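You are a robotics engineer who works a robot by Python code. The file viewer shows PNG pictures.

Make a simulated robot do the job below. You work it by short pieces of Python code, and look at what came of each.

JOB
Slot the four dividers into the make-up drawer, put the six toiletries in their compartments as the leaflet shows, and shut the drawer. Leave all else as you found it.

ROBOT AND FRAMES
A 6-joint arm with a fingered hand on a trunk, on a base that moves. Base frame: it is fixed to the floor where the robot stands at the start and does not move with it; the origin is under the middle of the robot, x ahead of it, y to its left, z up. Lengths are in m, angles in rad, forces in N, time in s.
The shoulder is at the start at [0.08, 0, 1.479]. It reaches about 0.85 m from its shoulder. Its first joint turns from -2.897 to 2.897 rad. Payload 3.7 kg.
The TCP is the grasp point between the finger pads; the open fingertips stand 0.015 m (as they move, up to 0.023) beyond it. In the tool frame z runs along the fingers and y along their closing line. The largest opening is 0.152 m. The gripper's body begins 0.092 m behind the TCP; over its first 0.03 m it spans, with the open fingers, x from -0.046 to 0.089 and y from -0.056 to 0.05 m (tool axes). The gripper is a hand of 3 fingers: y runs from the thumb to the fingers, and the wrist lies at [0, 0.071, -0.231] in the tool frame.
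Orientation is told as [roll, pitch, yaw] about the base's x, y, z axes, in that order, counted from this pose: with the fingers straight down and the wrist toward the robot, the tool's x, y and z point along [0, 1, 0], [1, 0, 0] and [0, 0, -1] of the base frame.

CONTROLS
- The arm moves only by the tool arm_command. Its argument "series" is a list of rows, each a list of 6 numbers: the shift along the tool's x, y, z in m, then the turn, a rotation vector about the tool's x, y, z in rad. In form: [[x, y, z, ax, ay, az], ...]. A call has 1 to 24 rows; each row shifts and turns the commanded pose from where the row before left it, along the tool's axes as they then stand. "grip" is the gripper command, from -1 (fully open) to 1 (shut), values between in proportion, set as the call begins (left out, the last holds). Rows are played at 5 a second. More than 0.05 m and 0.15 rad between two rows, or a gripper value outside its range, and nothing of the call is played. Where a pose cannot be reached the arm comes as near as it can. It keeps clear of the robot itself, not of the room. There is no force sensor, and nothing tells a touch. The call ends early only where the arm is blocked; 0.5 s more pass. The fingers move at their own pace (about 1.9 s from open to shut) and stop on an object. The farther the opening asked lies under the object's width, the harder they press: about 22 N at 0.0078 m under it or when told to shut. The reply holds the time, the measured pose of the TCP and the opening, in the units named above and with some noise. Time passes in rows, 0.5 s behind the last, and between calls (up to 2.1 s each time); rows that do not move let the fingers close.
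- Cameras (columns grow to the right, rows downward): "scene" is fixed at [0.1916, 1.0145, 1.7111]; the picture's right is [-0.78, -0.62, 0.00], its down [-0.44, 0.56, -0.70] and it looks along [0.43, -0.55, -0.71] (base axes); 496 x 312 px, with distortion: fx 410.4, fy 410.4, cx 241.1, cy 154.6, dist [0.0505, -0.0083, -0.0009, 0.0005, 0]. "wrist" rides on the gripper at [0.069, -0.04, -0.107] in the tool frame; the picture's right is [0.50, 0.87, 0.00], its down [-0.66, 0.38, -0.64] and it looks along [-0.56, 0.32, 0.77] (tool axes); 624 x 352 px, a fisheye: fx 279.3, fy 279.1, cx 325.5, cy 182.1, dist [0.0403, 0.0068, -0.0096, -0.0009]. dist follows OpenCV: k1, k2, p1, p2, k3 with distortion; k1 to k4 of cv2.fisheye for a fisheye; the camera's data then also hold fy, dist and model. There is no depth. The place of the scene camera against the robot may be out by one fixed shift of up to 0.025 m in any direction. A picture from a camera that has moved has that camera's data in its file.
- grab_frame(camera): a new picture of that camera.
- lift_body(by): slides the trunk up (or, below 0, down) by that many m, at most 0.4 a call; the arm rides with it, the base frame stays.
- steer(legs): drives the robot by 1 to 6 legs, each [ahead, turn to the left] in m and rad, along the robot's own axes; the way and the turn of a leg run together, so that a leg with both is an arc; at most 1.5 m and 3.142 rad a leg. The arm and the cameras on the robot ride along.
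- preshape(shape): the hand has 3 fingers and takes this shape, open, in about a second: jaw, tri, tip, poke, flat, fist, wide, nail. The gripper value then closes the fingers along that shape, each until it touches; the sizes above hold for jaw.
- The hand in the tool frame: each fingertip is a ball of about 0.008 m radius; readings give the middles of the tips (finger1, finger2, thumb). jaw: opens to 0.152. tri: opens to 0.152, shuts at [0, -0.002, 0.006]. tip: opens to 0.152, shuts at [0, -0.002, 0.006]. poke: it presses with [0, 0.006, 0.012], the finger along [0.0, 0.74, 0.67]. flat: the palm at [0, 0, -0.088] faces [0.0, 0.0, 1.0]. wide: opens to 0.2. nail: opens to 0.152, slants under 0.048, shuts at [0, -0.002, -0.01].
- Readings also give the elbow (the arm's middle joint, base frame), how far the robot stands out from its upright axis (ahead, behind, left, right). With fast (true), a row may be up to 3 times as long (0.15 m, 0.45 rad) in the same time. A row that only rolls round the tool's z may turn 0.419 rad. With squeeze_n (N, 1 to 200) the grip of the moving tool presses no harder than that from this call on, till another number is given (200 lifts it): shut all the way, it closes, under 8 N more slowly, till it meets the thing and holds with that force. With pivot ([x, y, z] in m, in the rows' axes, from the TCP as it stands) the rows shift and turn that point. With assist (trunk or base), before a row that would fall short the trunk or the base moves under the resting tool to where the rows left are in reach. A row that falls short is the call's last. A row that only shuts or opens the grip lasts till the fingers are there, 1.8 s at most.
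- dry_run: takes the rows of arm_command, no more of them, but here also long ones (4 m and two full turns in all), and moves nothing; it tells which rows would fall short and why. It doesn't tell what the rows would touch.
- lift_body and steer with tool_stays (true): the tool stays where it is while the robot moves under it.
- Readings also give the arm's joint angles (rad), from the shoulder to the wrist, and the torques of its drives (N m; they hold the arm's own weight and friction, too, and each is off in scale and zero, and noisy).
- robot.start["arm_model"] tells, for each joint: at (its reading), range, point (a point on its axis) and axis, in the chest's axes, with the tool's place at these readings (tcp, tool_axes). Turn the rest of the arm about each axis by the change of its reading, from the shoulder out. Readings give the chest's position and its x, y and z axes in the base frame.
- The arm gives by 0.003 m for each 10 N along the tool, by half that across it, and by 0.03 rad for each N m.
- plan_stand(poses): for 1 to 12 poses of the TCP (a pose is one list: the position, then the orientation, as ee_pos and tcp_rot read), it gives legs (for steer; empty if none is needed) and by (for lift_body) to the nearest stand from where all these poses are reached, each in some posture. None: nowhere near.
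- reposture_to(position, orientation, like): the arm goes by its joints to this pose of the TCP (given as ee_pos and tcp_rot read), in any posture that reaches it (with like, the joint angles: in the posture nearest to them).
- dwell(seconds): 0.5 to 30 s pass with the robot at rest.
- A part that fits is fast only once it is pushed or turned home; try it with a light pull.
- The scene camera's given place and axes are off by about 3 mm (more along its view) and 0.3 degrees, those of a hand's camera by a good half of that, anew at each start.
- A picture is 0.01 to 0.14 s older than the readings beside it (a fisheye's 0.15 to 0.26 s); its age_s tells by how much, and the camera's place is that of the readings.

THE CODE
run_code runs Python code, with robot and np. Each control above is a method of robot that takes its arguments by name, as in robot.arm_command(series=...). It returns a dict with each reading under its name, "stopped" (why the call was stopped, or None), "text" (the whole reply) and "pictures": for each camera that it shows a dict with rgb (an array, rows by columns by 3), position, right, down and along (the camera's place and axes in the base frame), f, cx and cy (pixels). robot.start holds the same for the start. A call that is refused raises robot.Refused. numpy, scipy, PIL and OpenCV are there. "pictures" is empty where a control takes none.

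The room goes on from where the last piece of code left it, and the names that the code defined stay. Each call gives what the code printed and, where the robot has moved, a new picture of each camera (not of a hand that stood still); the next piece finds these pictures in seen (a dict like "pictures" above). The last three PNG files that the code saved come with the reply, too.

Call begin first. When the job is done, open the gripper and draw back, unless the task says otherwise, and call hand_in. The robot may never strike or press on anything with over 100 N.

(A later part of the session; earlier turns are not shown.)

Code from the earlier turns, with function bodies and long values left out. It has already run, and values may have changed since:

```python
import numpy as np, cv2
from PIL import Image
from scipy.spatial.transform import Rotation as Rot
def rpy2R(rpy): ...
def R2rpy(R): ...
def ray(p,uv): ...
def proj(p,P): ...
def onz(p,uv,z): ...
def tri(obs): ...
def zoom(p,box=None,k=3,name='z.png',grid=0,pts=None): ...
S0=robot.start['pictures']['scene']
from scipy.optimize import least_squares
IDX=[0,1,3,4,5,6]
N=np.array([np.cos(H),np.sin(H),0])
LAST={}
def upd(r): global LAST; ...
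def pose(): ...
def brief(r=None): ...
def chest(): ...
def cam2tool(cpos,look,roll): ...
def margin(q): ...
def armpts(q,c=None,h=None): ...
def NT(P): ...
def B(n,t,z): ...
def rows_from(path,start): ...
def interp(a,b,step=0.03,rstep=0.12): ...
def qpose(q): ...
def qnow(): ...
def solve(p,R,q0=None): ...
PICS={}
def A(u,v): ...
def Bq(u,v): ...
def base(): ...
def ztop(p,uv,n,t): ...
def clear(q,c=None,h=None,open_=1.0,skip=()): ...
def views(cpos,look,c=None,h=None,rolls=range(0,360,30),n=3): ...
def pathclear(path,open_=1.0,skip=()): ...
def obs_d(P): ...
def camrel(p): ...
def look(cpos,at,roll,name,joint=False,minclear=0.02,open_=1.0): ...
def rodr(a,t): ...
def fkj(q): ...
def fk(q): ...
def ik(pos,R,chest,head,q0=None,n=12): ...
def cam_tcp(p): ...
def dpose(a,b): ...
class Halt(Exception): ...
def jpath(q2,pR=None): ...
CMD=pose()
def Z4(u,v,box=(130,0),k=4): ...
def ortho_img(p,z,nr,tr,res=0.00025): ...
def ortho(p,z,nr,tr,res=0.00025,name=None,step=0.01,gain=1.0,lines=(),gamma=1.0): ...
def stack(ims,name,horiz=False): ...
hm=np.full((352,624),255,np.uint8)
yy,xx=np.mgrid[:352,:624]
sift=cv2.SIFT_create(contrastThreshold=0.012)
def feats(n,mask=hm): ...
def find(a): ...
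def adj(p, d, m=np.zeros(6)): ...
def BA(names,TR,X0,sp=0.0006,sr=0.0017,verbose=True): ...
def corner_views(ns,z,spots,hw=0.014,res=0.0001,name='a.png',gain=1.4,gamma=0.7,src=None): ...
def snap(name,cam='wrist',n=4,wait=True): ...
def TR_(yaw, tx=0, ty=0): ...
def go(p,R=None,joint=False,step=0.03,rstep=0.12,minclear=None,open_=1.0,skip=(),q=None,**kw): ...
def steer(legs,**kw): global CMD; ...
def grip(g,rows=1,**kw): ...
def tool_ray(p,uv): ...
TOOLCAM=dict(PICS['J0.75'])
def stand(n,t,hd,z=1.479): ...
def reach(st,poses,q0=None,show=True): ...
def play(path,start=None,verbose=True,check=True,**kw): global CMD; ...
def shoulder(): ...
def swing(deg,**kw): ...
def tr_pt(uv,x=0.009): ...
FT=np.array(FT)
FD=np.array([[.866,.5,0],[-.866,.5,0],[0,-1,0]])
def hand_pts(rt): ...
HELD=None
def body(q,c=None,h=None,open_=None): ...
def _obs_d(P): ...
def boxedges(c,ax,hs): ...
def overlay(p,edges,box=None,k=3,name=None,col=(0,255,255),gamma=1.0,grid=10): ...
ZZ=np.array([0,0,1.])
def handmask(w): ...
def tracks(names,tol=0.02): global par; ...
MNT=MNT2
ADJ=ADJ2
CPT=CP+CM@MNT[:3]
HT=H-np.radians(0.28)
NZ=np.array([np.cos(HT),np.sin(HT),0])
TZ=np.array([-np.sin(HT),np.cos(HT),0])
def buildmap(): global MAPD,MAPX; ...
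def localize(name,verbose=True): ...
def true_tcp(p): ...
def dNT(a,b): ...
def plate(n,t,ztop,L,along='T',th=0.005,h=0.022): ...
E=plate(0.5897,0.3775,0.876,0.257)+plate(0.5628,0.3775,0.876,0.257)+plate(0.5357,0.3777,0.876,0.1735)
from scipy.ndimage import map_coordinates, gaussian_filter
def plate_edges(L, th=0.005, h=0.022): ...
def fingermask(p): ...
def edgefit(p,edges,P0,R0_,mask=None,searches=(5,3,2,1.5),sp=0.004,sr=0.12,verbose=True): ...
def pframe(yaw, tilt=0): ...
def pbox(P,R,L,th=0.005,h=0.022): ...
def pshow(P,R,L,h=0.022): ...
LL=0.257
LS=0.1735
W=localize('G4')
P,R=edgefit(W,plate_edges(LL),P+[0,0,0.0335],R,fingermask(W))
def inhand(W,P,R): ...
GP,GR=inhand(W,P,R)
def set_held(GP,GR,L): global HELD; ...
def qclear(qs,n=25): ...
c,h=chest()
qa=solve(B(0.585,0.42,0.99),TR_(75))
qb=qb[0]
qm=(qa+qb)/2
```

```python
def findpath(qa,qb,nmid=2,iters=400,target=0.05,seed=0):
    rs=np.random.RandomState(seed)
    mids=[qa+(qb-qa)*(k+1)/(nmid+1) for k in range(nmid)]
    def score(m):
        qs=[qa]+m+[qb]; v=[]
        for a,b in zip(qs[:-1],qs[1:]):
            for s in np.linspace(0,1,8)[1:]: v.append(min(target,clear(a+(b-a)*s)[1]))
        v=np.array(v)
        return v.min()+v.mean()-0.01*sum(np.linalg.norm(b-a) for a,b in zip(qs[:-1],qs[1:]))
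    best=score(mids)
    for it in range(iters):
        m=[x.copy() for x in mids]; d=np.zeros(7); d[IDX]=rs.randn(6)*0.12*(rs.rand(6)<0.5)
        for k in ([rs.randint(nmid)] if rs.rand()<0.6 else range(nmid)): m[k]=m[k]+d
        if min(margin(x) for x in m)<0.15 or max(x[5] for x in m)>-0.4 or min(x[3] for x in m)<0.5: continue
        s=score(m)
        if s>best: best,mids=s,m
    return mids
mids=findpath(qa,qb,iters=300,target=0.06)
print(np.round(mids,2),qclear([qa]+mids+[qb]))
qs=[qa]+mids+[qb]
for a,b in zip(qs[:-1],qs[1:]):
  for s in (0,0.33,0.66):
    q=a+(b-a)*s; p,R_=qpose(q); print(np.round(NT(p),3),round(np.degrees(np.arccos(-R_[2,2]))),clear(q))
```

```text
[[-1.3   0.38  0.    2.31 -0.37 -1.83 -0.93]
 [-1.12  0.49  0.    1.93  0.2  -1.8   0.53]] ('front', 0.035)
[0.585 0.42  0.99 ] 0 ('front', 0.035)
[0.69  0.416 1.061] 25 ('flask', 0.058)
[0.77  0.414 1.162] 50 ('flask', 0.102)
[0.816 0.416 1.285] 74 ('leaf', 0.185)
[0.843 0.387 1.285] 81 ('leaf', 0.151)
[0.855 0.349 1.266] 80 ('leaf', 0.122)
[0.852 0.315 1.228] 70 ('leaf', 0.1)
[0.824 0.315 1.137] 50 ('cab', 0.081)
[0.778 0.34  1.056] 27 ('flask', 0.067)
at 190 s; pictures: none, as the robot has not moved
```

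```python
go(B(0.583,0.406,0.95),TR_(60),step=0.015,minclear=0.003)
go(B(0.585,0.42,0.99),TR_(75),step=0.02,minclear=0.003)
def goq(q,pR=None):
    return play(jpath(q,pR))
for m in mids: goq(m)
goq(qb,(B(0.72,0.39,1.0),TR_(240)))
snap('G5'); W=localize('G5'); print(dNT(true_tcp(W),CMD),LAST['fingertips'],LAST['gripper_width'])
def heldfit(W,L):
    global GP,GR
    tp,tR=true_tcp(W); P,R=edgefit(W,plate_edges(L),tp+tR@GP,tR@GR,fingermask(W)); pshow(P,R,L)
    g2=inhand(W,P,R); print('  in-hand change mm',np.round(GR.T@(g2[0]-GP)*1000,2),'deg',np.round(np.degrees(Rot.from_matrix(GR.T@g2[1]).as_rotvec()),2))
    GP,GR=g2; return P,R
P,R=heldfit(W,LL)
overlay(W,[e+((255,0,0),) for e in pbox(P,R,LL)],(60,0,540,240),3.3,'a.png')
```

```text
t 191.1 NT [583.9 405.9 950.2] w 0.0041 q [-1.26  0.06  0.    1.8  -0.74 -1.94 -1.58] errNT [ 0.9 -0.2  0.2] [-0.25  0.02  0.08]
t 192.2 NT [583.9 420.5 989.6] w 0.0041 q [-1.32  0.02  0.    2.   -0.76 -1.92 -1.85] errNT [-1.1  0.5 -0.4] [-0.32 -0.1   0.27]
t 195.1 NT [ 815.6  416.5 1285.1] w 0.0041 q [-1.3   0.37  0.    2.32 -0.37 -1.83 -0.92] errNT [0.1 1.  0.8] [ 0.01 -0.05  0.08]
t 198.1 NT [ 851.1  316.  1226.3] w 0.0046 q [-1.12  0.49  0.    1.93  0.2  -1.81  0.53] errNT [-0.1  1.9 -0.5] [0.28 0.21 0.02]
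t 201.2 NT [ 720.5  390.7 1000. ] w 0.0045 q [-0.99  0.43  0.    1.46  0.73 -1.83  1.76] errNT [0.5 0.7 0. ] [-0.1  -0.27 -0.11]
loc G5 28 inl 11 shift [-0.97  1.07 -0.42] sig [0.27 0.33 0.25]
(array([ 0.53,  1.05, -0.25]), array([-0.15, -0.06,  0.08])) [[0.0062, 0.0036, 0.004], [-0.0107, 0.0068, 0.0061], [0.0001, -0.0074, 0.0055]] 0.0045
edgefit n 77 medres 0.19 inl 64
  top centre [713.68 418.85 999.51] bottom ends [717.62 289.86 981.  ] [717.06 546.78 974.64] lean(far+) deg 9.58
  in-hand change mm [1.04 0.45 0.21] deg [-3.89 -0.04  0.38]
at 202 s; pictures: scene, wrist, a.png
```

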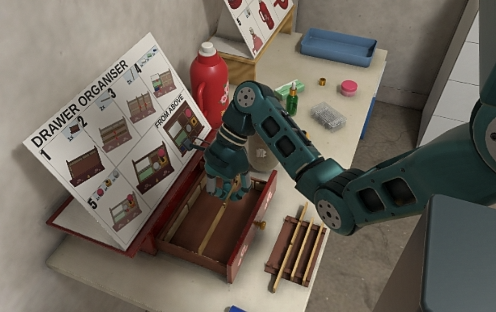

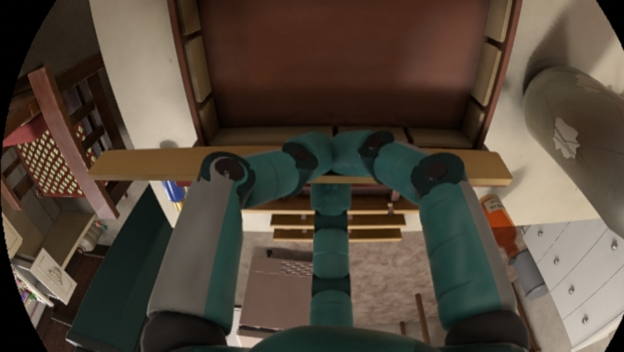

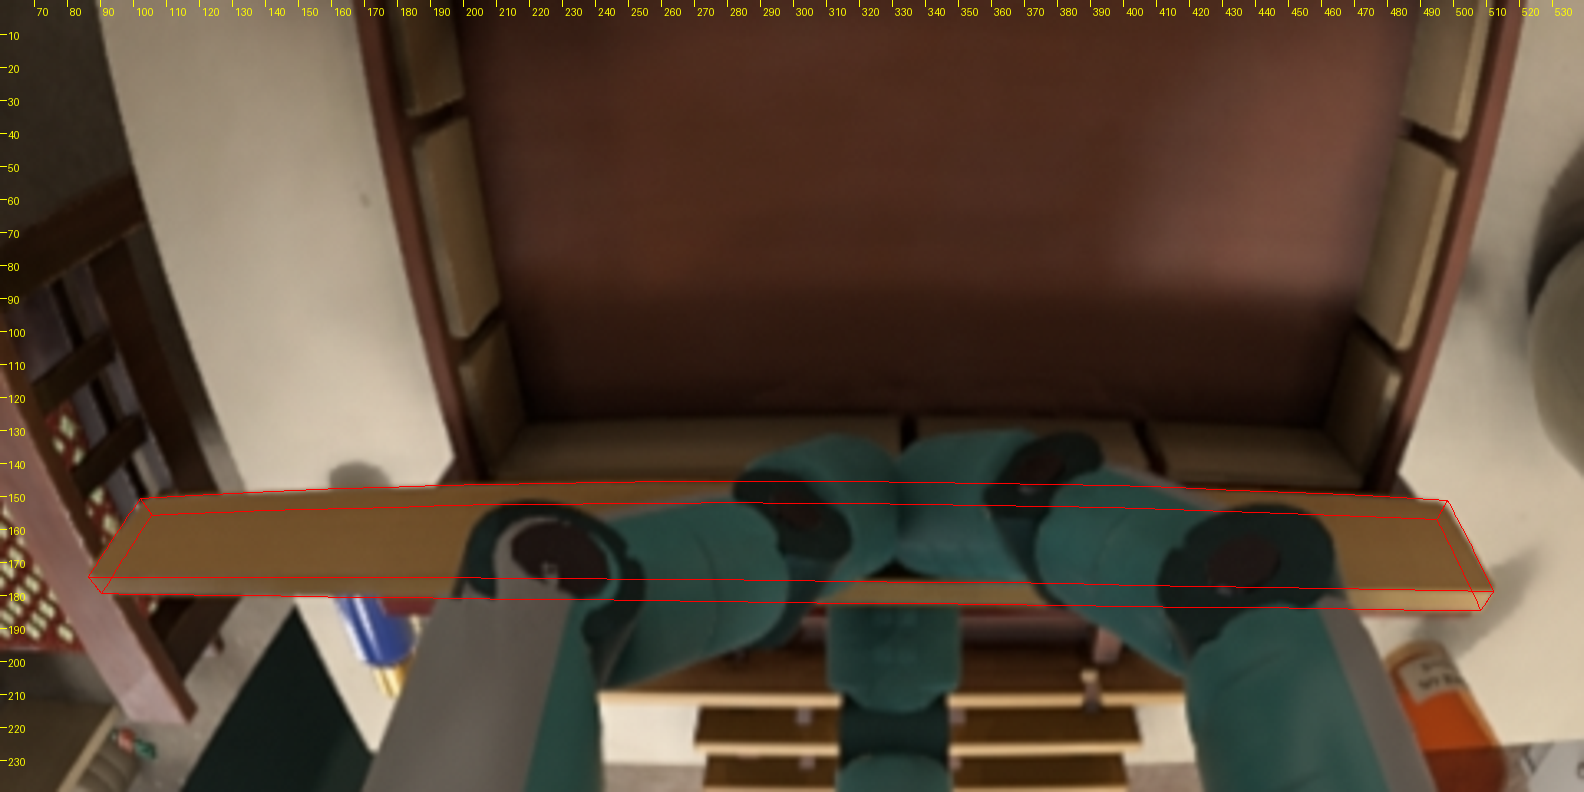

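```python
def multi_edgefit(views,model,x0,sd,searches=(2.5,1.5,1.5)):
    # model(x,p)-> (points, dirs) ; views: list of (pic, mask)
    x=np.array(x0,float); sd=np.array(sd)
    imgs=[np.stack([gaussian_filter(np.sqrt(p['rgb'][...,c].astype(float)),0.6) for c in range(3)],-1) for p,_ in views]
    for sr_ in searches:
        data=[]
        for (p,mask),img in zip(views,imgs):
            X,Dv=model(x,p); uv=proj(p,X); tv=proj(p,X+Dv*1e-4)-uv; tv/=np.linalg.norm(tv,axis=1)[:,None]; nv=tv[:,::-1]*[1,-1]
            ss=np.arange(-sr_-0.5,sr_+0.51,0.25); S=uv[:,None]+ss[None,:,None]*nv[:,None]
            v=np.mean([np.stack([map_coordinates(img[...,c],[S[...,1]+o*tv[:,None,1],S[...,0]+o*tv[:,None,0]],order=1,mode='nearest') for c in range(3)],-1) for o in(-1,0,1)],0)
            g=np.linalg.norm(v[:,4:]-v[:,:-4],axis=2); s2=ss[2:-2]; k=(g*np.exp(-0.5*(s2/sr_/1.2)**2)).argmax(1); i=np.arange(len(k))
            lo=np.clip(k[:,None]+np.arange(-4,5),0,len(s2)-1); gw=np.maximum(g[i[:,None],lo]-0.6*g[i,k][:,None],0); off=(gw*s2[lo]).sum(1)/np.maximum(gw.sum(1),1e-9)
            ok=(g[i,k]>0.35)&(k>0)&(k<len(s2)-1)&(uv[:,0]>2)&(uv[:,0]<621)&(uv[:,1]>2)&(uv[:,1]<349)&(mask[np.clip(uv[:,1].astype(int),0,351),np.clip(uv[:,0].astype(int),0,623)]>0)
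            data.append((ok,uv+off[:,None]*nv,nv))
        def f(x):
            r=np.concatenate([((proj(p,model(x,p)[0])-tg)*nv).sum(1)[ok] for (p,_),(ok,tg,nv) in zip(views,data)])/0.3
            return np.r_[np.sign(r)*np.sqrt(np.log1p(r**2)),(x-x0)/sd]
        x=least_squares(f,x,x_scale=sd).x
    return x
def pm(x,p):
    n,t,z,L,h,th,yaw=x; R=pframe(np.degrees(yaw)); X=[];D=[]
    for a,b,k in plate_edges(L,th,h):
        a=np.array(a);b=np.array(b)
        for s in (np.arange(k)+0.5)/k:
            if k<=10: s=0.2+0.6*s
            X.append(a+(b-a)*s);D.append((b-a)/np.linalg.norm(b-a))
    return np.array(X)@R.T+B(n,t,z),np.array(D)@R.T
vs=[(ADJ[k],fingermask(ADJ[k])) for k in ('H1','X1')]+[(PICS['H2'],fingermask(PICS['H2']))]
for n0,L0 in ((0.5897,LL),(0.5628,LL)):
    print(multi_edgefit(vs,pm,[n0,0.3775,0.876,L0,0.022,0.005,0],[.002,.002,.002,.002,.002,.001,.01])*1000)
print(multi_edgefit(vs[:1]+vs[2:],pm,[0.5357,0.3777,0.876,LS,0.022,0.005,0],[.002,.002,.0003,.002,.002,.001,.01])*1000)
S=snap('S2','scene'); zoom(S,(170,110,270,210),k=10,name='a.png',grid=10)
```

```text
[589.239  377.7679 877.2917 256.0841  23.0464   5.1181  -1.5012]
[562.5457 377.946  876.6723 257.1742  23.1417   5.4033  -0.9233]
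[535.632  378.0307 875.7525 175.3418  22.5366   5.3911  -0.842 ]
at 202 s; pictures: scene, wrist, a.png
```

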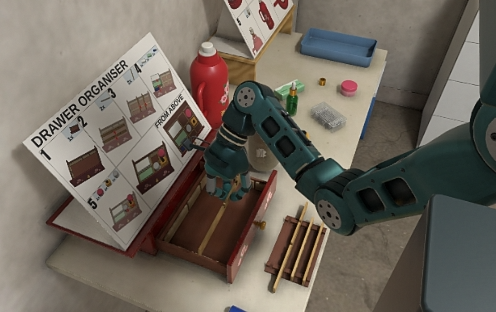

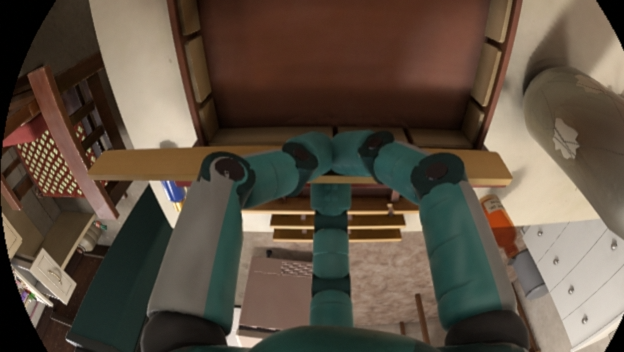

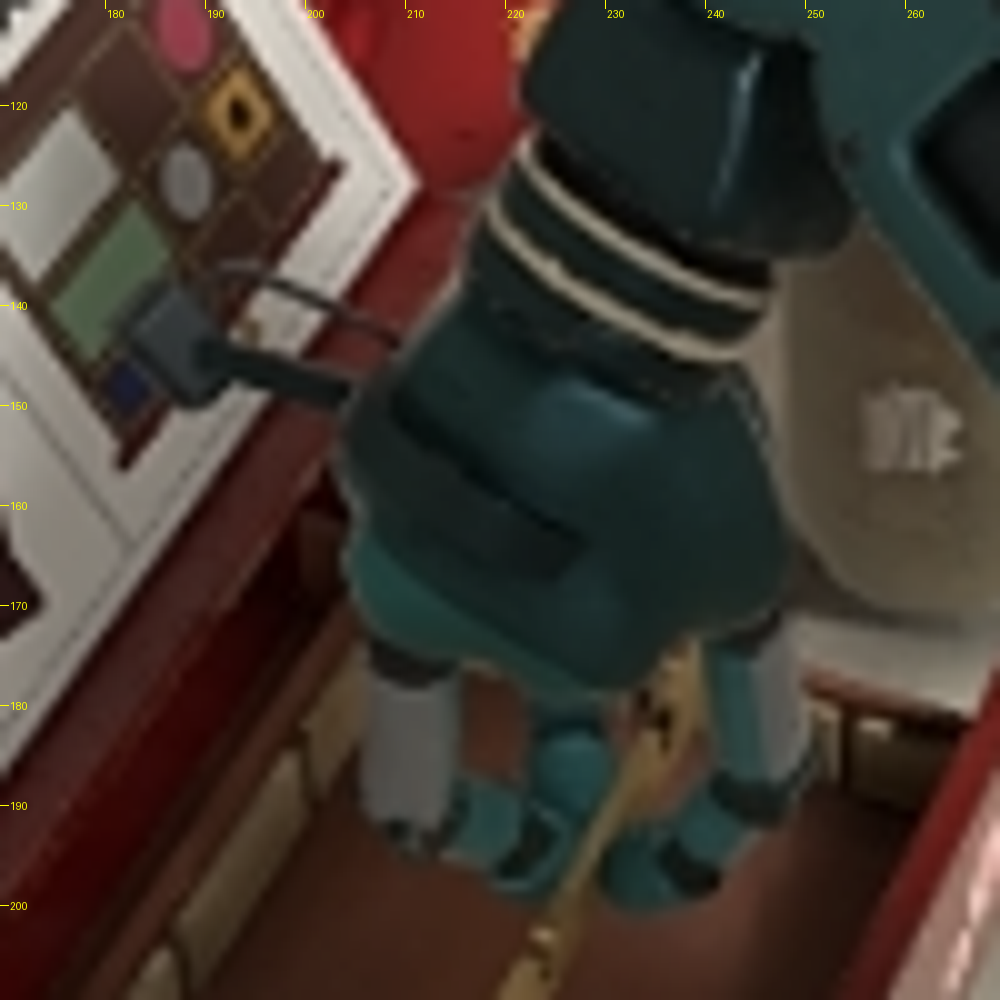

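```python
HP=0.023
_pe=plate_edges
def plate_edges(L,th=0.0051,h=HP): return _pe(L,th,h)
def pbox(P,R,L,th=0.005,h=HP): return boxedges(P-R[:,2]*h/2,R.T,[L/2,th/2,h/2])
_ps=pshow
def pshow(P,R,L,h=HP): _ps(P,R,L,h)
LL=0.2567; LS=0.174
DC=B(0.7679,0.3767,0)   # rear slot line centre
def D(a,b,z): return DC+a*NZ+b*TZ+z*ZZ   # drawer frame: a along depth from rear slot, b to the left of the middle
def toD(P): P=np.array(P)-DC; return np.stack([P@NZ,P@TZ,P[...,2]],-1)
AF=-0.0597; AB=0.0735; AFR=-0.1015
def drawer_edges():
    E=[]
    for s in(-1,1):
        E+=[(D(AFR,s*0.129,0.898),D(AB,s*0.129,0.898)),(D(AFR,s*0.1345,0.898),D(AB,s*0.1345,0.898))]
        for a in(0,AF):
            for w in(-0.0029,0.0029): E+=[(D(a+w,s*0.1235,0.893),D(a+w,s*0.1235,0.869)),(D(a+w*1.3,s*0.1235,0.895),D(a+w*1.3,s*0.129,0.895))]
        E+=[(D(AFR,s*0.1235,0.869),D(AB,s*0.1235,0.869))]
    for a,a2 in((AB,AB-0.0055),(AFR,AFR+0.0055)):
        E+=[(D(a,-.129,0.898),D(a,.129,0.898)),(D(a2,-.1235,0.869),D(a2,.1235,0.869))]
        for b in(0.0069,-0.0627):
            for w in(-0.0029,0.0029): E+=[(D(a2,b+w,0.893),D(a2,b+w,0.869)),(D(a2,b+w*1.3,0.895),D(a,b+w*1.3,0.895))]
    return E
P,R=heldfit(PICS['G5'],LL)
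def plate_target(Pb,yaw,lean,tip,pivot_s=0,L=LL):
    # Pb: world position of the bottom-edge point at pivot_s (-1..1 along plate x); tip: deg, + lowers the -x end
    Rp=pframe(yaw)@Rot.from_euler('y',-tip,degrees=True).as_matrix()@Rot.from_euler('x',-lean,degrees=True).as_matrix()
    Pp=Pb-Rp@[pivot_s*L/2,0,-HP]
    Rt=Rp@GR.T; return Pp-Rt@GP,Rt
def pends(P,R,L):
    o=[np.round(toD(P+R@[s*L/2,0,-HP])*1000,2) for s in(-1,1)]; print('  ends in drawer frame',*o); return o
# far side is -N (yaw 180): plate +x points to +T (left)
print(NT(pframe(180)[:,0]))
p_,R_=plate_target(D(0,0.129-0.002,0.906),180,3.5,-3,1); print(NT(p_),np.degrees(np.arccos(-R_[2,2])),clear(solve(p_,R_)))
go(p_+[0,0,0.04]-0.01*N,R_,minclear=0.005,step=0.02)
go(p_,R_,step=0.01)
snap('I1'); W=localize('I1'); print(dNT(true_tcp(W),CMD))
P,R=heldfit(W,LL); pends(P,R,LL)
def endviews(W,P,R,L,name='a.png',hw=45,k=8,gamma=0.7):
    E=drawer_edges()+[e+((255,0,0),) for e in pbox(P,R,L)]; ims=[];raw=[]
    c=sorted([proj(W,P+R@[s*L/2,0,-HP]) for s in(-1,1)],key=lambda u:u[0])
    for u,v in c:
        box=(u-hw,v-hw*0.8,u+hw,v+hw*0.8); ims.append(overlay(W,E,box,k,gamma=gamma)); raw.append(overlay(W,[],box,k,gamma=gamma))
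    stack(ims,'t1.png',True); stack(raw,'t2.png',True); o=[Image.open('t1.png').copy(),Image.open('t2.png').copy()]
    import os; os.remove('t1.png'); os.remove('t2.png'); stack(o,name)
endviews(W,P,R,LL)
```

```text
edgefit n 73 medres 0.2 inl 66
  top centre [ 714.13  418.88 1000.05] bottom ends [717.06 290.03 980.24] [716.73 546.66 974.2 ] lean(far+) deg 6.91
  in-hand change mm [ 0.02 -0.53  0.46] deg [ 2.67 -0.06 -0.06]
[0.0049 1.     0.    ]
[0.7727 0.3489 0.9358] 3.805113460180712 ('drawer', 0.007)
t 203.4 NT [763.4 349.8 975.3] w 0.0045 q [-1.    0.65  0.    0.98  0.64 -1.66  1.61] errNT [ 0.7  0.9 -0.5] [ 0.08  0.17 -0.01]
t 204.9 NT [773.5 350.3 935.7] w 0.0045 q [-1.01  0.74  0.    0.66  0.65 -1.47  1.48] errNT [ 0.8  1.4 -0.1] [ 0.05 -0.   -0.  ]
loc I1 7 inl 1 shift [-0.23  1.18  0.05] sig [0.33 0.44 0.32]
(array([0.55, 2.37, 0.52]), array([-0.01,  0.  ,  0.01]))
edgefit n 84 medres 0.11 inl 79
  top centre [766.71 377.2  935.41] bottom ends [765.94 247.85 918.99] [770.12 504.18 905.96] lean(far+) deg 3.34
  in-hand change mm [-1.86  0.38 -0.82] deg [ 0.19 -0.06 -0.67]
  ends in drawer frame [  -1.33 -128.86  918.99] [  1.6  127.49 905.96]
at 205 s; pictures: scene, wrist, a.png
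```

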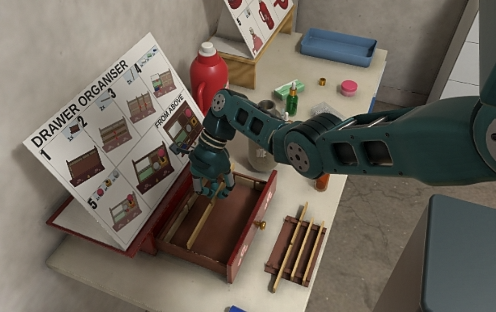

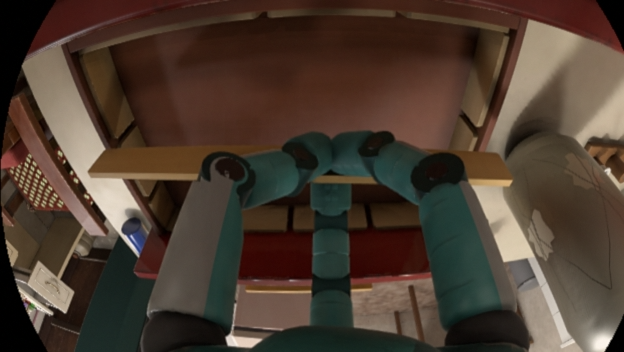

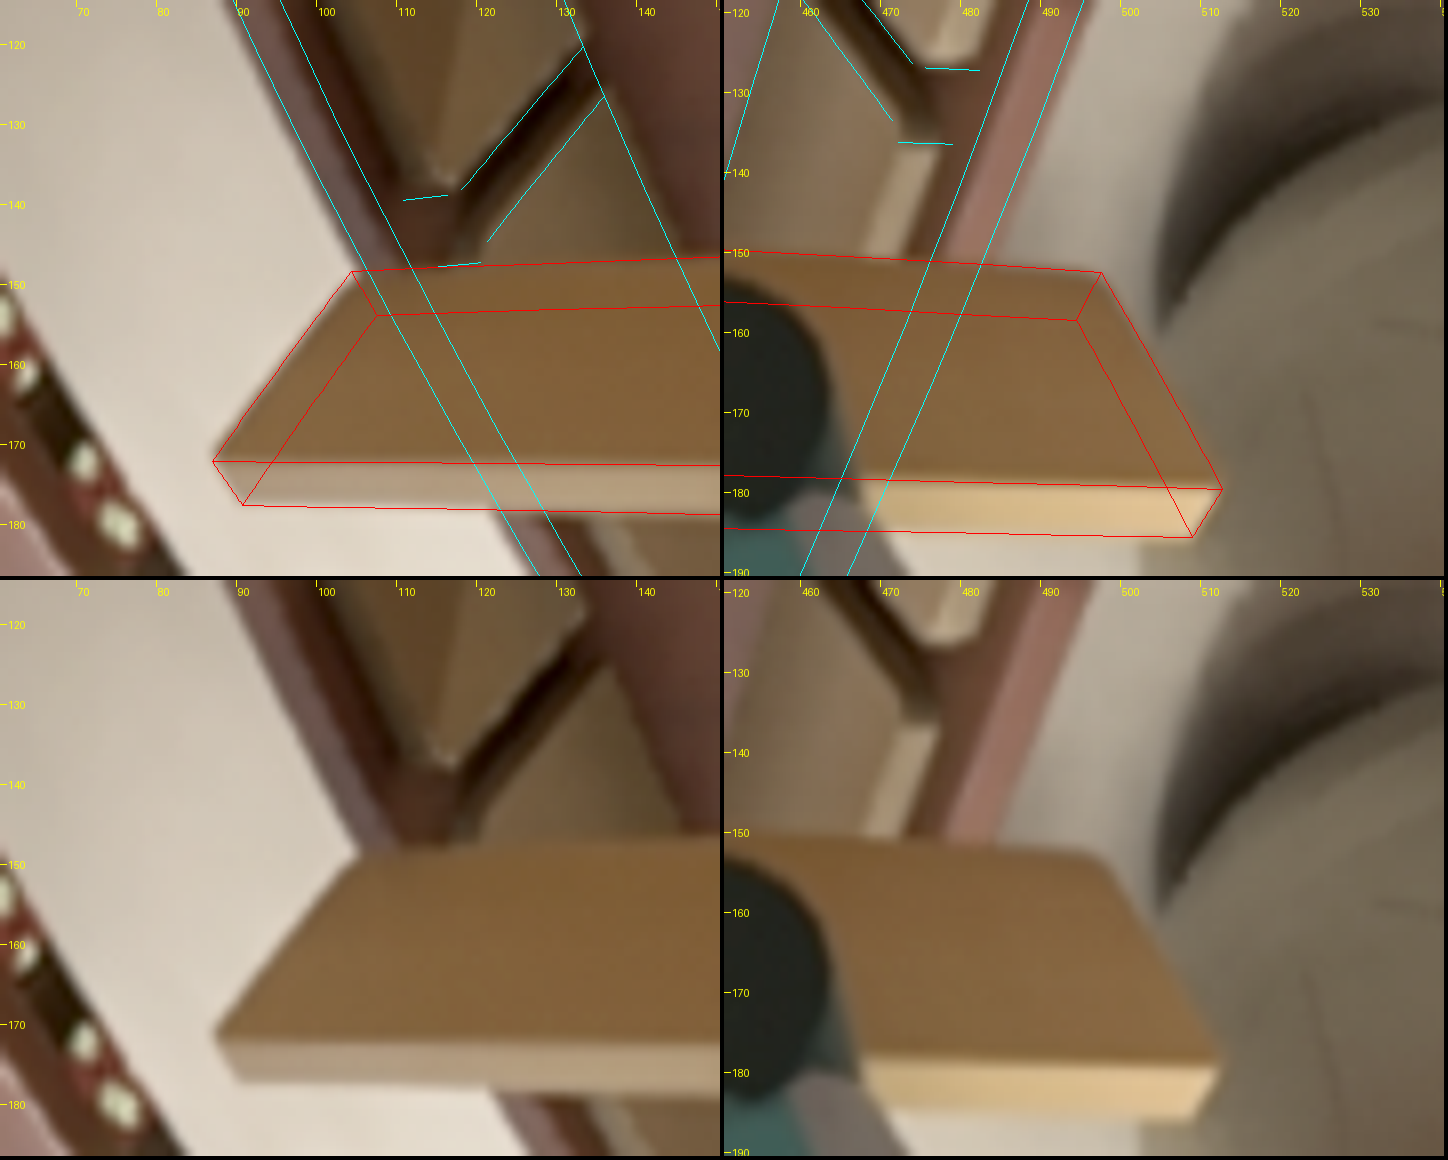

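```python
PICS['S0']=S0
def scene_cal(name):
    p=PICS[name]; g=cv2.resize(cv2.cvtColor(p['rgb'],cv2.COLOR_RGB2GRAY),None,fx=3,fy=3,interpolation=cv2.INTER_CUBIC)
    kp,de=sift.detectAndCompute(g,None); uv=(np.array([k.pt for k in kp])-0.25+0.5)/3-0.5
    pu=proj(p,MAPX); Dm=np.linalg.norm(uv[:,None]-pu[None],axis=2); I=[];J=[]
    for i in range(len(uv)):
        js=np.where(Dm[i]<12)[0]
        if len(js):
            dd=np.linalg.norm(MAPD[js]-de[i],axis=1)
            if dd.min()<250: I.append(i);J.append(js[dd.argmin()])
    return uv[I],MAPX[J]
u1,x1=scene_cal('S1')
sd=np.r_[[0.015]*3,[0.005]*3]; x=np.zeros(6)
for c_ in (4,2,1,0.5,0.3):
    def f(x):
        r=(proj(adj(S0,x*sd),x1)-u1)/c_; e=np.linalg.norm(r,axis=1)
        return np.r_[(r*np.sqrt(np.log1p(e**2)/np.maximum(e**2,1e-9))[:,None]).ravel(),x]
    s=least_squares(f,x); x=s.x
SC_D=x*sd; e=np.linalg.norm(proj(adj(S0,SC_D),x1)-u1,axis=1); print(len(e),(e<0.5).sum(),SC_D*[1000,1000,1000,57,57,57])
def snapS(name):
    p=snap(name,'scene',n=8,wait=False); PICS[name]=adj(p,SC_D); return PICS[name]
SC1=adj(PICS['S1'],SC_D)
DP0=dict(n=0.7679,t=0.3767,yaw=0.,wi=0.129,wt=0.0055,zw=0.898,lt=0.0055,zl=0.895,zf=0.869,sw=0.0029,af=-0.0597,ab=0.0735,bt=0.008,afr=-0.1015,b1=0.0069,b2=-0.0627,ft=0.011,fw=0.147,fz=0.938)
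def dmodel(d):
    wi,zw,zl,zf,sw=d['wi'],d['zw'],d['zl'],d['zf'],d['sw']; li=wi-d['lt']; ab,afr=d['ab'],d['afr']; lb=ab-d['lt']; lf=afr+d['lt']
    Bx=[];E=[]
    for s in(-1,1):
        lo,hi=sorted([s*wi,s*(wi+d['wt'])]); Bx.append((afr,ab+0.03,lo,hi,zf-0.008,zw))
        E+=[((afr,s*wi,zw),(ab,s*wi,zw),14),((afr,s*(wi+d['wt']),zw),(ab,s*(wi+d['wt']),zw),14),((lf,s*li,zf),(lb,s*li,zf),12),((lf,s*li,zl),(lb,s*li,zl),12)]
        lo,hi=sorted([s*wi,s*li]); cuts=[afr,d['af']-sw,d['af']+sw,-sw,sw,ab]
        for k in(0,2,4): Bx.append((cuts[k],cuts[k+1],lo,hi,zf,zl))
        for a in cuts[1:5]: E.append(((a,s*li,zf+0.002),(a,s*li,zl-0.005),5))
    for a,l in((ab,lb),(afr,lf)):
        lo,hi=sorted([a,l]); cuts=[-wi,d['b2']-sw,d['b2']+sw,d['b1']-sw,d['b1']+sw,wi]
        for k in(0,2,4): Bx.append((lo,hi,cuts[k],cuts[k+1],zf,zl))
        for b in cuts[1:5]: E.append(((l,b,zf+0.002),(l,b,zl-0.005),5))
        E+=[((l,-li,zf),(l,li,zf),14),((a,-li,zl),(a,li,zl),14)]
    Bx.append((ab,ab+d['bt'],-wi,wi,zf,zw)); E.append(((ab+d['bt'],-wi,zw),(ab+d['bt'],wi,zw),14))
    f0=afr-d['ft']; Bx.append((f0,afr,-d['fw'],d['fw'],0.858,d['fz']))
    E+=[((afr,-d['fw'],d['fz']),(afr,d['fw'],d['fz']),16),((f0,-d['fw'],d['fz']),(f0,d['fw'],d['fz']),16)]
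    for s in(-1,1): E+=[((f0,s*d['fw'],d['fz']),(afr,s*d['fw'],d['fz']),2)]
    X=[];Dv=[]
    for a,b,k in E:
        a=np.array(a);b=np.array(b)
        for s in (np.arange(k)+0.5)/k: X.append(a+(b-a)*s);Dv.append((b-a)/np.linalg.norm(b-a))
    return np.array(X),np.array(Dv),np.array(Bx),E
def dframe(d): return B(d['n'],d['t'],0),Rot.from_euler('z',HT+d['yaw']).as_matrix()
def visible(X,cam,Bx,eps=0.0004):
    dv=cam-X; dv=np.where(np.abs(dv)<1e-9,1e-9,dv); vis=np.ones(len(X),bool)
    for b in Bx:
        lo=b[0::2]+eps;hi=b[1::2]-eps; t1=(lo-X)/dv;t2=(hi-X)/dv
        tn=np.minimum(t1,t2).max(1);tf=np.maximum(t1,t2).min(1); vis&=~((tn<tf)&(tf>0)&(tn<1))
    return vis
CAB=np.array([[0.084,0.3,-0.21,0.21,0.945,0.958]])
def dpts(d,p,extra=None):
    X,Dv,Bx,_=dmodel(d); o,R=dframe(d); 
    if extra is not None: Bx=np.r_[Bx,extra]
    return X@R.T+o,Dv@R.T,visible(X,R.T@(p['position']-o),np.r_[Bx,CAB])
keys=list(DP0); vs=[(ADJ[k],fingermask(ADJ[k]) if 'read' in ADJ[k] else hm) for k in ('W8','W9','W13','W14','W10','W12','X2','X3','X4','X5','X6','V0')]
VIS={id(p):dpts(DP0,p)[2] for p,_ in vs}
_c={}
def dm(x,p):
    k=x.tobytes()
    if k not in _c:
        _c.clear(); d=dict(zip(keys,x)); X,Dv,_,_=dmodel(d); o,R=dframe(d); _c[k]=(X@R.T+o,Dv@R.T)
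    X,Dv=_c[k]; v=VIS[id(p)]; return X[v],Dv[v]
x=multi_edgefit(vs,dm,np.array([DP0[k] for k in keys]),[0.0015]*len(keys),searches=(2,1.5,1.5))
DP=dict(zip(keys,x)); print({k:float(round(v*1000,2)) for k,v in DP.items()})
```

```text
323 133 [ 1.5559  2.4479  7.367  -0.1281 -0.2408  0.0225]
{'n': 767.83, 't': 376.23, 'yaw': -0.68, 'wi': 129.28, 'wt': 5.33, 'zw': 898.56, 'lt': 4.39, 'zl': 892.5, 'zf': 865.96, 'sw': 2.27, 'af': -59.74, 'ab': 73.22, 'bt': 8.02, 'afr': -101.96, 'b1': 7.52, 'b2': -62.01, 'ft': 11.54, 'fw': 147.29, 'fz': 937.9}
at 205 s; pictures: none, as the robot has not moved
```

```python
DC=B(DP['n'],DP['t'],0); HT=HT+DP['yaw']; DP['yaw']=0.; NZ=np.array([np.cos(HT),np.sin(HT),0]); TZ=np.array([-np.sin(HT),np.cos(HT),0])
AF=DP['af']; ZF=DP['zf']
def drawer_edges():
    o,R=dframe(DP); return [(R@np.array(a)+o,R@np.array(b)+o) for a,b,_ in dmodel(DP)[3]]
def paint(m,p,P,rad):
    for a,b in zip(P,rad):
        uv=proj(p,a); cv2.circle(m,(int(uv[0]),int(uv[1])),int(np.ceil(p['f']*np.arcsin(min(.99,b/np.linalg.norm(a-p['position'])))*1.1)),0,-1)
    return m
def platemask(m,p,P,R,L,pad=3):
    pts=np.array([P+R@[s*L/2,y,z] for s in np.linspace(-1,1,41) for y in(-.0025,.0025) for z in(0,-HP)]); uv=proj(p,pts).reshape(41,4,2)
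    k=np.zeros_like(m)
    for i in range(40): cv2.fillConvexPoly(k,cv2.convexHull(uv[i:i+2].reshape(-1,2).round().astype(np.int32)),255)
    m[cv2.dilate(k,np.ones((2*pad+1,2*pad+1),np.uint8))>0]=0; return m
INBOX=[]   # things already in the drawer (drawer frame boxes), for hiding edges
def drawer_loc(name,L=None,sn=0.0007):
    p=PICS[name]; p=adj(p['raw'],np.zeros(6),MNT)|{'raw':p['raw']}; m=fingermask(p); m[315:]=0
    if L: tp,tR=true_tcp(p); m=platemask(m,p,tp+tR@GP,tR@GR,L)
    X,Dv,v=dpts(DP,p,np.array(INBOX) if INBOX else None); X,Dv=X[v],Dv[v]; c=p['position']
    def model(x,_):
        Rr=Rot.from_rotvec(x[3:]).as_matrix(); return (X-c-(x[0]*NZ+x[1]*TZ+x[2]*ZZ))@Rr+c,Dv@Rr
    x=multi_edgefit([(p,m)],model,np.zeros(6),[sn,.0007,.0007,.0013,.0013,.0013],searches=(3,2,1.5))
    q=adj(p,np.r_[x[0]*NZ+x[1]*TZ+x[2]*ZZ,x[3:]]); PICS[name]=q
    print('drawer_loc shift',np.round(x[:3]*1000,2),np.round(np.degrees(x[3:]),2),' tcp-cmd',*dNT(true_tcp(q),p['cmd'])); return q
def armmask(S):
    m=np.full(S['rgb'].shape[:2],255,np.uint8); q=np.array(S['read']['joint angles']); global HELD
    hd=HELD; HELD=None; P,r=body(q); HELD=hd
    a=armpts(q); s=np.linspace(0,1,12)[:,None]
    paint(m,S,P,r+0.003); paint(m,S,a[2]+(a[4]-a[2])*s,[0.055]*12); paint(m,S,a[1]+(a[2]-a[1])*s,[0.07]*12); return m
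def sample(edges):
    X=[];Dv=[]
    for a,b,k in edges:
        a=np.array(a);b=np.array(b)
        for s in (np.arange(k)+0.5)/k:
            if k<=10: s=0.2+0.6*s
            X.append(a+(b-a)*s);Dv.append((b-a)/np.linalg.norm(b-a))
    return np.array(X),np.array(Dv)
def sil_edges(cam,L,inner=True,th=0.0051):
    # cam in the plate frame
    s=1 if cam[1]>0 else -1; a=L/2;b=th/2*s;h=HP
    E=[((-a,b,-h),(a,b,-h),40),((-a,-b,0),(a,-b,0),40)]
    if inner: E.append(((-a,b,0),(a,b,0),40))
    for e in(-a,a):
        if cam[0]*np.sign(e)<a: E+=[((e,b,-h),(e,b,0),10),((e,-b,0),(e,b,0),3)]
        else: E+=[((e,-b,-h),(e,-b,0),4),((e,-b,-h),(e,b,-h),2)]
    return E
def jointfit(W,S,L,P0=None,R0_=None,sd=(.002,.0007,.001,.06,.03,.01),keep=True):
    global GP,GR
    tp,tR=true_tcp(W)
    if P0 is None: P0,R0_=tp+tR@GP,tR@GR
    g=np.array([(R0_.T@(tp-P0))[0],0,-0.007]) if keep else np.zeros(3)
    vs=[(W,fingermask(W))]+([(S,armmask(S))] if S is not None else []); SM={}
    o,Rd=dframe(DP); Bx=np.r_[dmodel(DP)[2],CAB,np.array(INBOX).reshape(-1,6)]
    for p,_ in vs:
        X,Dv=sample(sil_edges(R0_.T@(p['position']-P0),L,inner=p is W)); v=visible((X@R0_.T+P0-o)@Rd,Rd.T@(p['position']-o),Bx,eps=-0.0003); SM[id(p)]=(X[v],Dv[v])
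    def tf(x):
        R=R0_@Rot.from_rotvec(x[3:]).as_matrix(); return P0+R0_@(g+x[:3])-R@g,R
    def model(x,p):
        P,R=tf(x); X,Dv=SM[id(p)]; return X@R.T+P,Dv@R.T
    x=multi_edgefit(vs,model,np.zeros(6),sd,searches=(3,2,1.5,1.5)); P,R=tf(x)
    print('  change mm',np.round(x[:3]*1000,2),'deg',np.round(np.degrees(x[3:]),2),'lean',round(np.degrees(np.arcsin(-R[2,1])),2)); pends(P,R,L)
    if keep: GP,GR=inhand(W,P,R); set_held(GP,GR,L)
    return P,R
S=snapS('I1s'); W=drawer_loc('I1',LL)
jointfit(W,None,LL); P,R=jointfit(W,S,LL)
endviews(W,P,R,LL)
def sceneview(S,P,R,L,name='b.png',box=(150,150,280,280)):
    E=drawer_edges()+[e+((255,0,0),) for e in pbox(P,R,L)]
    stack([overlay(S,E,box,6,gamma=0.8),overlay(S,[],box,6,gamma=0.8)],name,True)
sceneview(S,P,R,LL)
```

```text
drawer_loc shift [-0.12  0.85 -0.4 ] [ 0.06 -0.08 -0.03]  tcp-cmd [ 0.84  1.98 -0.07] [-0.01 -0.09  0.05]
  change mm [-0.05  0.02 -0.02] deg [-0.   -0.02 -0.02] lean 3.44
  ends in drawer frame [  -0.84 -128.83  918.34] [  1.84 127.53 905.41]
  change mm [ 1.45 -0.92  0.96] deg [0.42 0.31 0.31] lean 3.0
  ends in drawer frame [   0.45 -127.4   919.87] [  1.81 128.89 905.46]
at 205 s; pictures: a.png, b.png
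```

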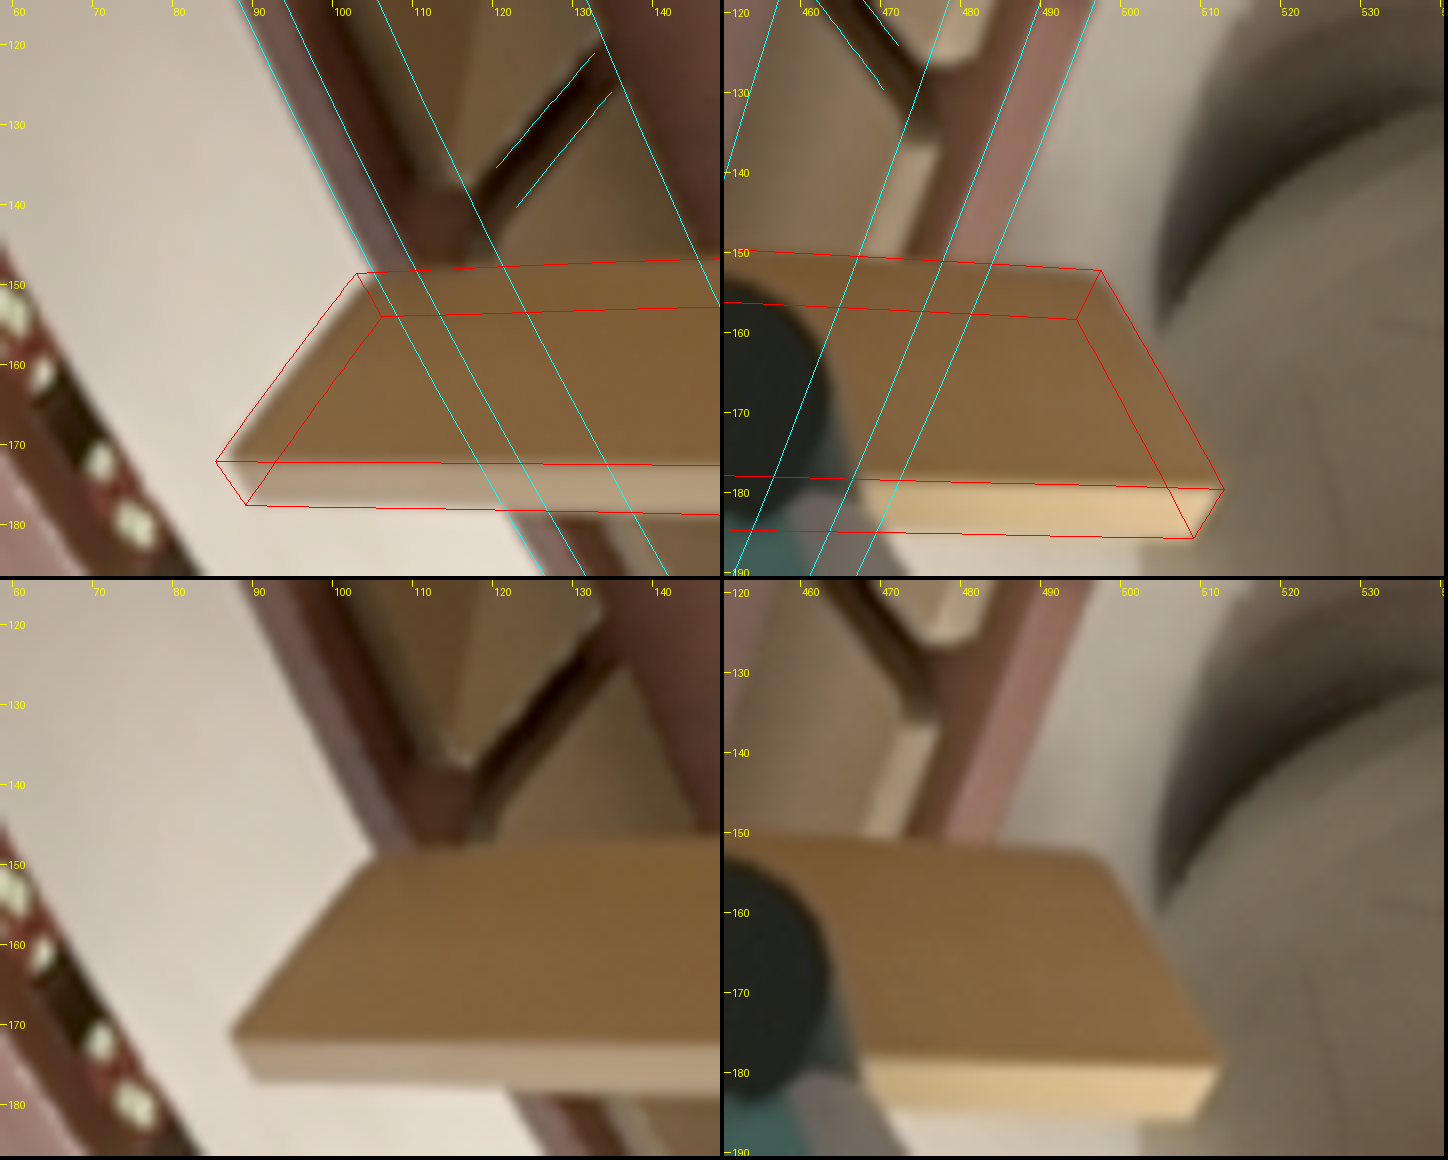

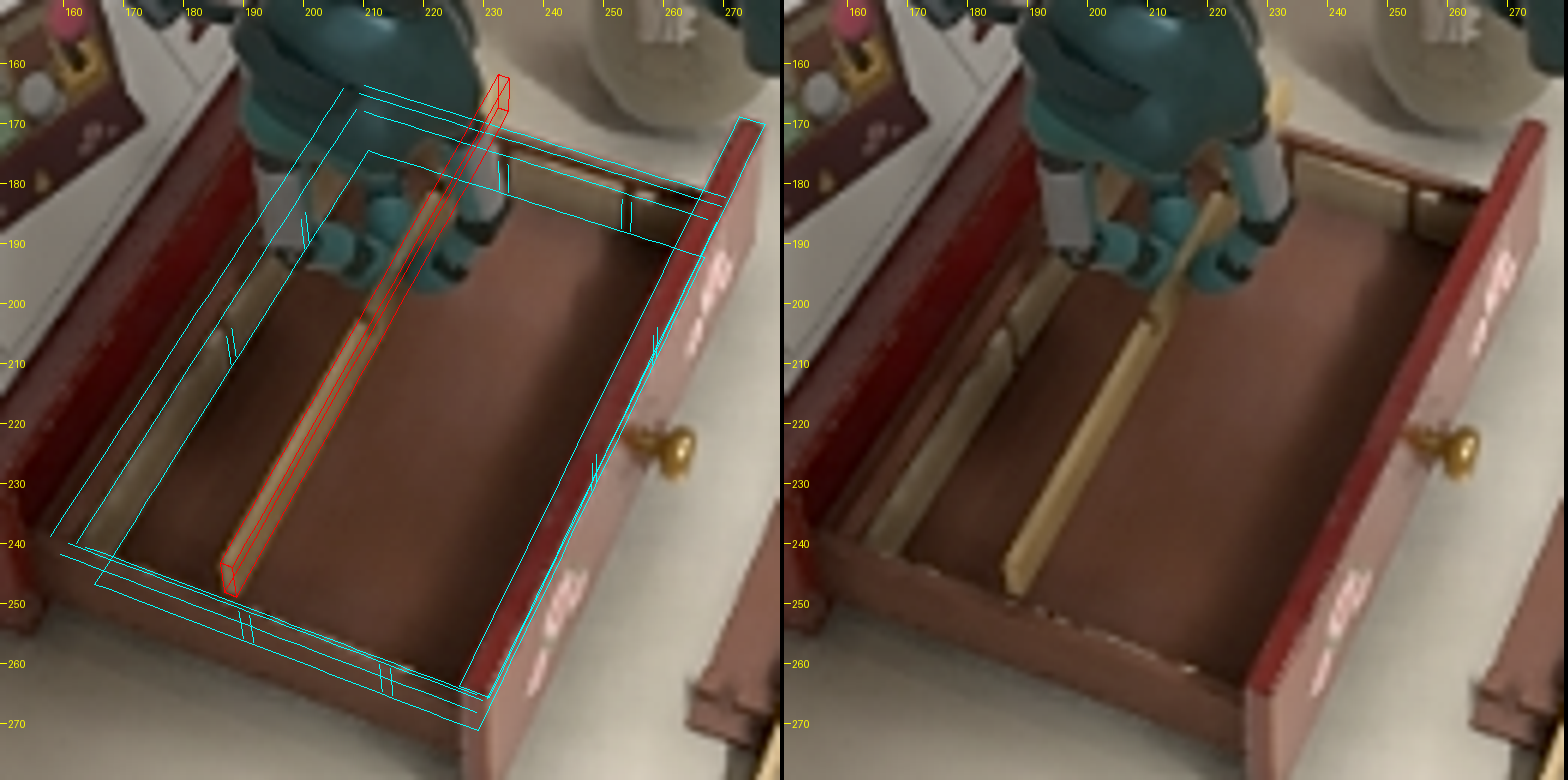

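```python
p=adj(PICS['S2'],SC_D); m=armmask_=None
p=PICS['I1s']; m=platemask(armmask(p),p,P,R,LL,2); X,Dv,v=dpts(DP,p); X,Dv=X[v],Dv[v]
x=multi_edgefit([(p,m)],lambda x,_:(X-x[0]*p['right']-x[1]*p['down']-x[2]*p['along'],Dv),np.zeros(3),[.002,.002,.001],searches=(1.5,1.2,1.2)); print(x*1000)
SC_D2=SC_D.copy(); SC_D2[:3]+=x[0]*p['right']+x[1]*p['down']+x[2]*p['along']
S=adj(p,SC_D2-SC_D); SC_D=SC_D2; PICS['I1s']=S
P,R=jointfit(W,None,LL,sd=(.003,.002,.002,.06,.03,.02)); P,R=jointfit(W,S,LL)
endviews(W,P,R,LL); sceneview(S,P,R,LL)
```

```text
[-0.341   0.4506 -0.6042]
  change mm [-1.21  0.85 -0.91] deg [-0.4  -0.23 -0.23] lean 3.41
  ends in drawer frame [  -0.63 -128.61  918.57] [  1.7  127.73 905.23]
  change mm [ 1.59 -1.08  1.15] deg [0.57 0.26 0.27] lean 2.83
  ends in drawer frame [   0.69 -127.02  920.18] [  1.89 129.26 905.61]
at 205 s; pictures: a.png, b.png
```

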